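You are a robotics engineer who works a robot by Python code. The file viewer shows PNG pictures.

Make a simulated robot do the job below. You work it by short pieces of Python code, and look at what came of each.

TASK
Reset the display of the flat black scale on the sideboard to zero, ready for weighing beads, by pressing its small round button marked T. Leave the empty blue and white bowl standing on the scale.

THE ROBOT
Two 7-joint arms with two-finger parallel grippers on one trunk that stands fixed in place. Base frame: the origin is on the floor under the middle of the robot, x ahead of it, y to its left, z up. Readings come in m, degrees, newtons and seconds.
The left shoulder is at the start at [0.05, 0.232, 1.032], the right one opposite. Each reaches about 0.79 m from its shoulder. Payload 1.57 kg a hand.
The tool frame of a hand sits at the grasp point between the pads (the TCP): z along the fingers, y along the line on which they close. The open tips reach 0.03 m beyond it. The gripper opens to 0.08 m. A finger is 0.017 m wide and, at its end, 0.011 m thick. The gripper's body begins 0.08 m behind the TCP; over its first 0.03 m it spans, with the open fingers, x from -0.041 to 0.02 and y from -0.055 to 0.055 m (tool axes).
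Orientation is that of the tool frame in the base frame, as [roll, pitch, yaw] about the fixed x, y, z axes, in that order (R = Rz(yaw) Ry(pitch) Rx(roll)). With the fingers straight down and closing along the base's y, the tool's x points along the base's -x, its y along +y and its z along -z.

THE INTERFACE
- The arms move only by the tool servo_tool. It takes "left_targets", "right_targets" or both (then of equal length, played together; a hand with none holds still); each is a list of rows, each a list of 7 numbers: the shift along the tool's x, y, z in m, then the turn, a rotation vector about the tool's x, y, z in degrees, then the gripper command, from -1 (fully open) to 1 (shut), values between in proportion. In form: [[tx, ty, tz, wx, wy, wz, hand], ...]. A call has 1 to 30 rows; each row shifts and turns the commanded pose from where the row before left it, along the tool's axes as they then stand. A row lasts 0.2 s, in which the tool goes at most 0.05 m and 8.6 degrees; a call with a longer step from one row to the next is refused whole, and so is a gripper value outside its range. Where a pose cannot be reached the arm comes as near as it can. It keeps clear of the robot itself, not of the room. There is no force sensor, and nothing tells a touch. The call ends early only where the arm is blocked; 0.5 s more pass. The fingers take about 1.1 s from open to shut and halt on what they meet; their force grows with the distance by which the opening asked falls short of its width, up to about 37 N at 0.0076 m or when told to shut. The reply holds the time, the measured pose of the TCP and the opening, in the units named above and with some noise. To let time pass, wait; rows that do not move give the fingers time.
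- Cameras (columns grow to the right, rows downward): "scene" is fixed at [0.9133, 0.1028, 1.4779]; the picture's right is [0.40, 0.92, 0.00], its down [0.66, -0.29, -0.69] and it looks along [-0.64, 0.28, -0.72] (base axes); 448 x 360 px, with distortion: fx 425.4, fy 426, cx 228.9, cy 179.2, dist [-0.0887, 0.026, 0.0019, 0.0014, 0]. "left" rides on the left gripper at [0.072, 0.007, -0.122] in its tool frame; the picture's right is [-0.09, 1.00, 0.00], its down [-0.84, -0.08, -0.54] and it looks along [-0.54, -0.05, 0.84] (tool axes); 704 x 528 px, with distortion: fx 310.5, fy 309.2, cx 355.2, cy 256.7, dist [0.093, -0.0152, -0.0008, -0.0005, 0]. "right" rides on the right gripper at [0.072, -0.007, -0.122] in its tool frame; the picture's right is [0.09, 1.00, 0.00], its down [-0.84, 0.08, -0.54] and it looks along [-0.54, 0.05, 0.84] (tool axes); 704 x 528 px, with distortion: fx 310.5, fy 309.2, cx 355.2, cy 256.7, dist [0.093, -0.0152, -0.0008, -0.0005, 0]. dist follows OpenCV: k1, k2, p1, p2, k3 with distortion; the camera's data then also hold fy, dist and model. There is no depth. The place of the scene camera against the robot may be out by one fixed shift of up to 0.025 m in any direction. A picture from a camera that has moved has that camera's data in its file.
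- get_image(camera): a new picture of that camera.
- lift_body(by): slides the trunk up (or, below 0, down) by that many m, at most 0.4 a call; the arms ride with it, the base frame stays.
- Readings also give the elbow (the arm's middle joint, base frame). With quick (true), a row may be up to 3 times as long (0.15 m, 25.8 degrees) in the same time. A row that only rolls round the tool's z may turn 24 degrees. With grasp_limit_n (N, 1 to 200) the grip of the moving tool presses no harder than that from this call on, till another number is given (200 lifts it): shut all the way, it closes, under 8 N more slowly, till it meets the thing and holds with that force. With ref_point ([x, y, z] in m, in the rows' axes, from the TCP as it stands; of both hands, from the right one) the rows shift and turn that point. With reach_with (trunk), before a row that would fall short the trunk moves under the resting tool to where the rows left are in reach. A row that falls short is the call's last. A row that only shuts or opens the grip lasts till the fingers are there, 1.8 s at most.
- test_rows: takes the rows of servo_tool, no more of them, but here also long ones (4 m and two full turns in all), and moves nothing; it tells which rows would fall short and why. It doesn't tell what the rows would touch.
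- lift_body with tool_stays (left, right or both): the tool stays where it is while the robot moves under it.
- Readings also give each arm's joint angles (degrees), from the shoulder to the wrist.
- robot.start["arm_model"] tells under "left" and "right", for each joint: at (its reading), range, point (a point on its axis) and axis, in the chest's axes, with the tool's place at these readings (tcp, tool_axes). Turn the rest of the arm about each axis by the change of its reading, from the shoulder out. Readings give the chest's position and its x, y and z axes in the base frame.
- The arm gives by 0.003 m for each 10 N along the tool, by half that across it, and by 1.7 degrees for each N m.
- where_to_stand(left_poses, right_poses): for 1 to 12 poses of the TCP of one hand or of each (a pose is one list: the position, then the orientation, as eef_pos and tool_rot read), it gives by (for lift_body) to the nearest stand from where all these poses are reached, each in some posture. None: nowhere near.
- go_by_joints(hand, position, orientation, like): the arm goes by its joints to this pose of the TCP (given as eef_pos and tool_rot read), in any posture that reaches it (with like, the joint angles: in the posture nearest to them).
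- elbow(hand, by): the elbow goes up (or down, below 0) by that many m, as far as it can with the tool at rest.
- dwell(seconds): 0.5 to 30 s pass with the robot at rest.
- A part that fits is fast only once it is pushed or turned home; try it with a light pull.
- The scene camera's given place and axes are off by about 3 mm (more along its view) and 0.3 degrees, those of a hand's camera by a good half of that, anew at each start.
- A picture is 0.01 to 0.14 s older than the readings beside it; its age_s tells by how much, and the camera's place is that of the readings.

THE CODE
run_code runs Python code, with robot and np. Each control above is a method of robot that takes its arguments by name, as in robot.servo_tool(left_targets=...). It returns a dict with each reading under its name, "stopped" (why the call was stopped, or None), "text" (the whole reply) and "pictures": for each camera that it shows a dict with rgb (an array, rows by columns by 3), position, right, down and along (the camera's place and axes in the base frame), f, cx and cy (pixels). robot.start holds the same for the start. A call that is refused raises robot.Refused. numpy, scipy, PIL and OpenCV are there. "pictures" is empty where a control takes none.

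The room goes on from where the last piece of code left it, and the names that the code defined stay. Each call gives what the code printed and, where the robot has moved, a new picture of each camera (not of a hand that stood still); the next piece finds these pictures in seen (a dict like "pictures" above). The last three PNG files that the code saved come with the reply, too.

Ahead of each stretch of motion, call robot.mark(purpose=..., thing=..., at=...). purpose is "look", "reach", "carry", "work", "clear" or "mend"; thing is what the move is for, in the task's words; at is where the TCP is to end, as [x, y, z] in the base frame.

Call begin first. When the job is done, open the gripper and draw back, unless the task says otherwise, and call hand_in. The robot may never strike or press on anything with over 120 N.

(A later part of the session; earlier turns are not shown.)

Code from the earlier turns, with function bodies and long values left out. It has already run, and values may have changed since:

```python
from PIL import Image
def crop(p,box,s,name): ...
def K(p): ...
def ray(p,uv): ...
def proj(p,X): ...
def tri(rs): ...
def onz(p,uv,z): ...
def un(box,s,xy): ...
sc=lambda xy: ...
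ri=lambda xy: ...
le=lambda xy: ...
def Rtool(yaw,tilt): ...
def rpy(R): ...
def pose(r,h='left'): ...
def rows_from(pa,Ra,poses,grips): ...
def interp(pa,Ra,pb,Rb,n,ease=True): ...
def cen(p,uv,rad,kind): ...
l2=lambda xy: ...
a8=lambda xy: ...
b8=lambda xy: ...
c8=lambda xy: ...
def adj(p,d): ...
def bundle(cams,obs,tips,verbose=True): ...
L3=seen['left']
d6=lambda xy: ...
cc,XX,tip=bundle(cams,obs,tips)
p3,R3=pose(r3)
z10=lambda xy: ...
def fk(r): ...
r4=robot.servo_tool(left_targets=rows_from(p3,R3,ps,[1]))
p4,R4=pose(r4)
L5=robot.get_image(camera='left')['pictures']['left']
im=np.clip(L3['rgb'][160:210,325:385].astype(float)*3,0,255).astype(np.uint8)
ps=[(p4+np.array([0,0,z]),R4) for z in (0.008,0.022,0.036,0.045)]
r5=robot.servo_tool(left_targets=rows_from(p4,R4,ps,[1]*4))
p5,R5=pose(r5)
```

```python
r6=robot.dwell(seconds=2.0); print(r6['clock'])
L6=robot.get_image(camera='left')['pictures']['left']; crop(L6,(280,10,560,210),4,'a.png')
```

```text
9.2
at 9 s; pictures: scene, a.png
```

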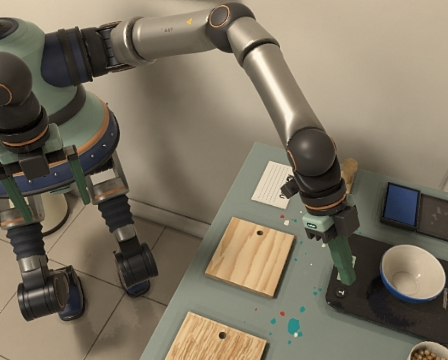

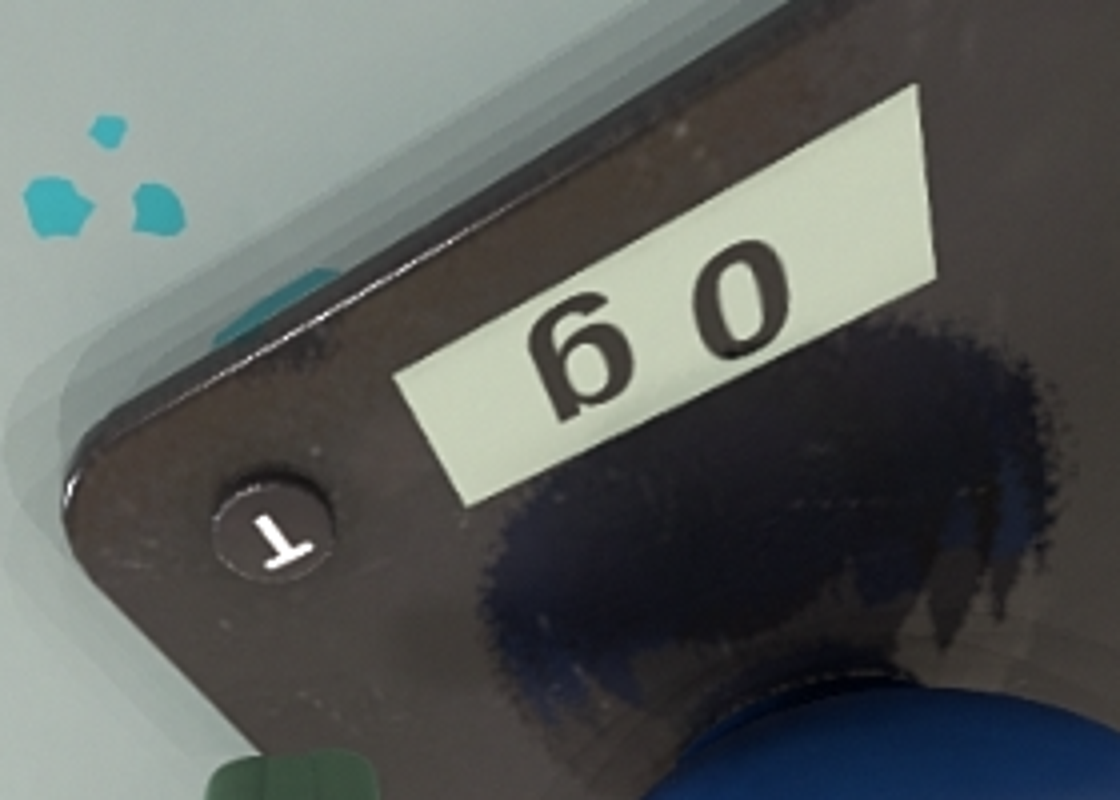

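```python
goal=p5+np.array([-0.12,-0.045,0.11])
ps=interp(p5,R5,goal,R5,7)
rows=rows_from(p5,R5,ps,[1,-1,-1,-1,-1,-1,-1])
t=robot.test_rows(left_targets=rows); print(t['text'])
if 'every row is in reach' in t['text']:
    robot.mark(purpose='clear',thing='flat black scale',at=[float(x) for x in goal])
    r7=robot.servo_tool(left_targets=rows); print(r7['text'])
    Sf=robot.get_image(camera='scene')['pictures']['scene']; crop(Sf,(308,210,448,360),6,'a.png')
```

```text
every row is in reach
clock: 10.9
left_eef_pos: [0.5199, 0.3973, 1.0009]
left_tool_rot: [-179.9, 29.8, -160.2]
left_grip_width: 0.0796
left_joint angles: [-24.5, 131.6, 25.8, 94.5, 105.4, -61.0, 47.1]
left_elbow: [0.153, 0.4439, 1.2106]
right_eef_pos: [0.4089, 0.0421, 0.9992]
right_tool_rot: [-179.9, 0.1, 179.9]
right_grip_width: 0.0799
right_joint angles: [109.3, 1.8, -80.0, 74.6, -73.6, 104.8, -103.3]
right_elbow: [0.3264, -0.222, 1.132]
left joints allow a turn about the tool's z of: [220.0, -130.0]
trunk travel left (down, up): [-0.2, 0.243]
chest position: [0.0004, -0.0002, 1.0317]
chest axes: [[1.0, 0.0, 0.0], [0.0, 1.0, 0.0], [0.0, 0.0, 1.0]]
at 11 s; pictures: scene, left, a.png
```

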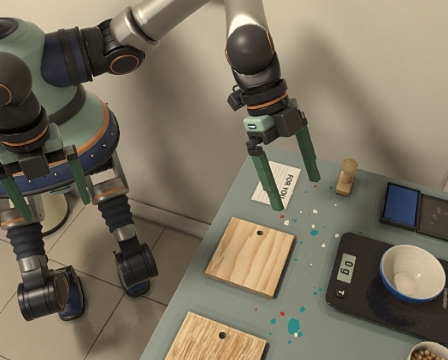

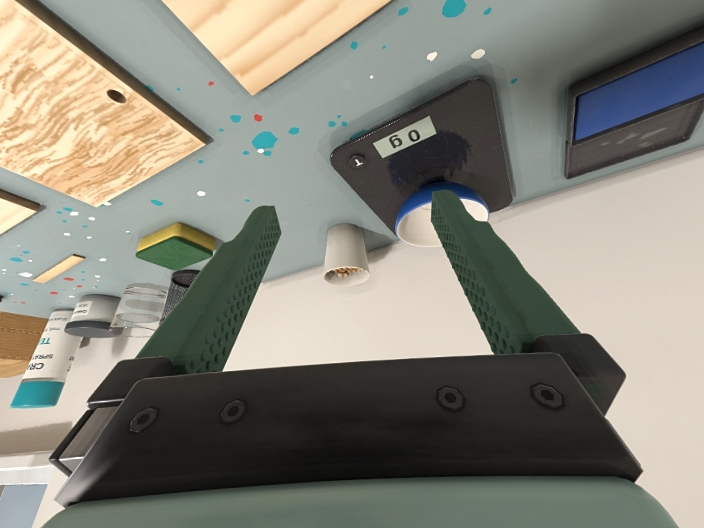

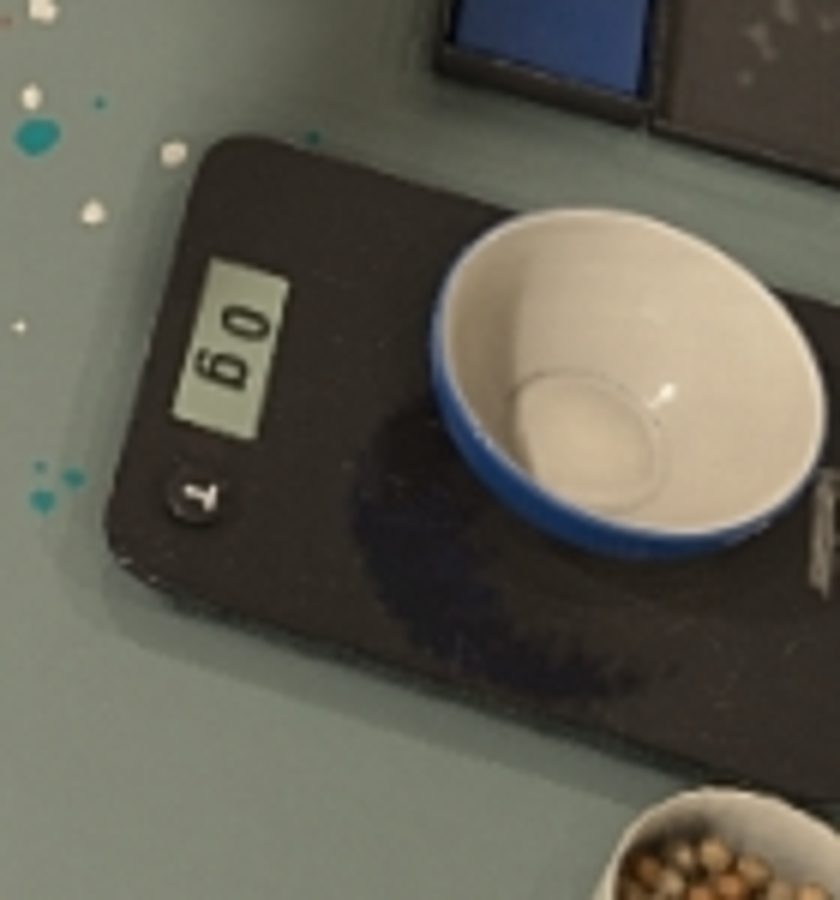

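Request:
hand_in()

```text
Handed in.
```

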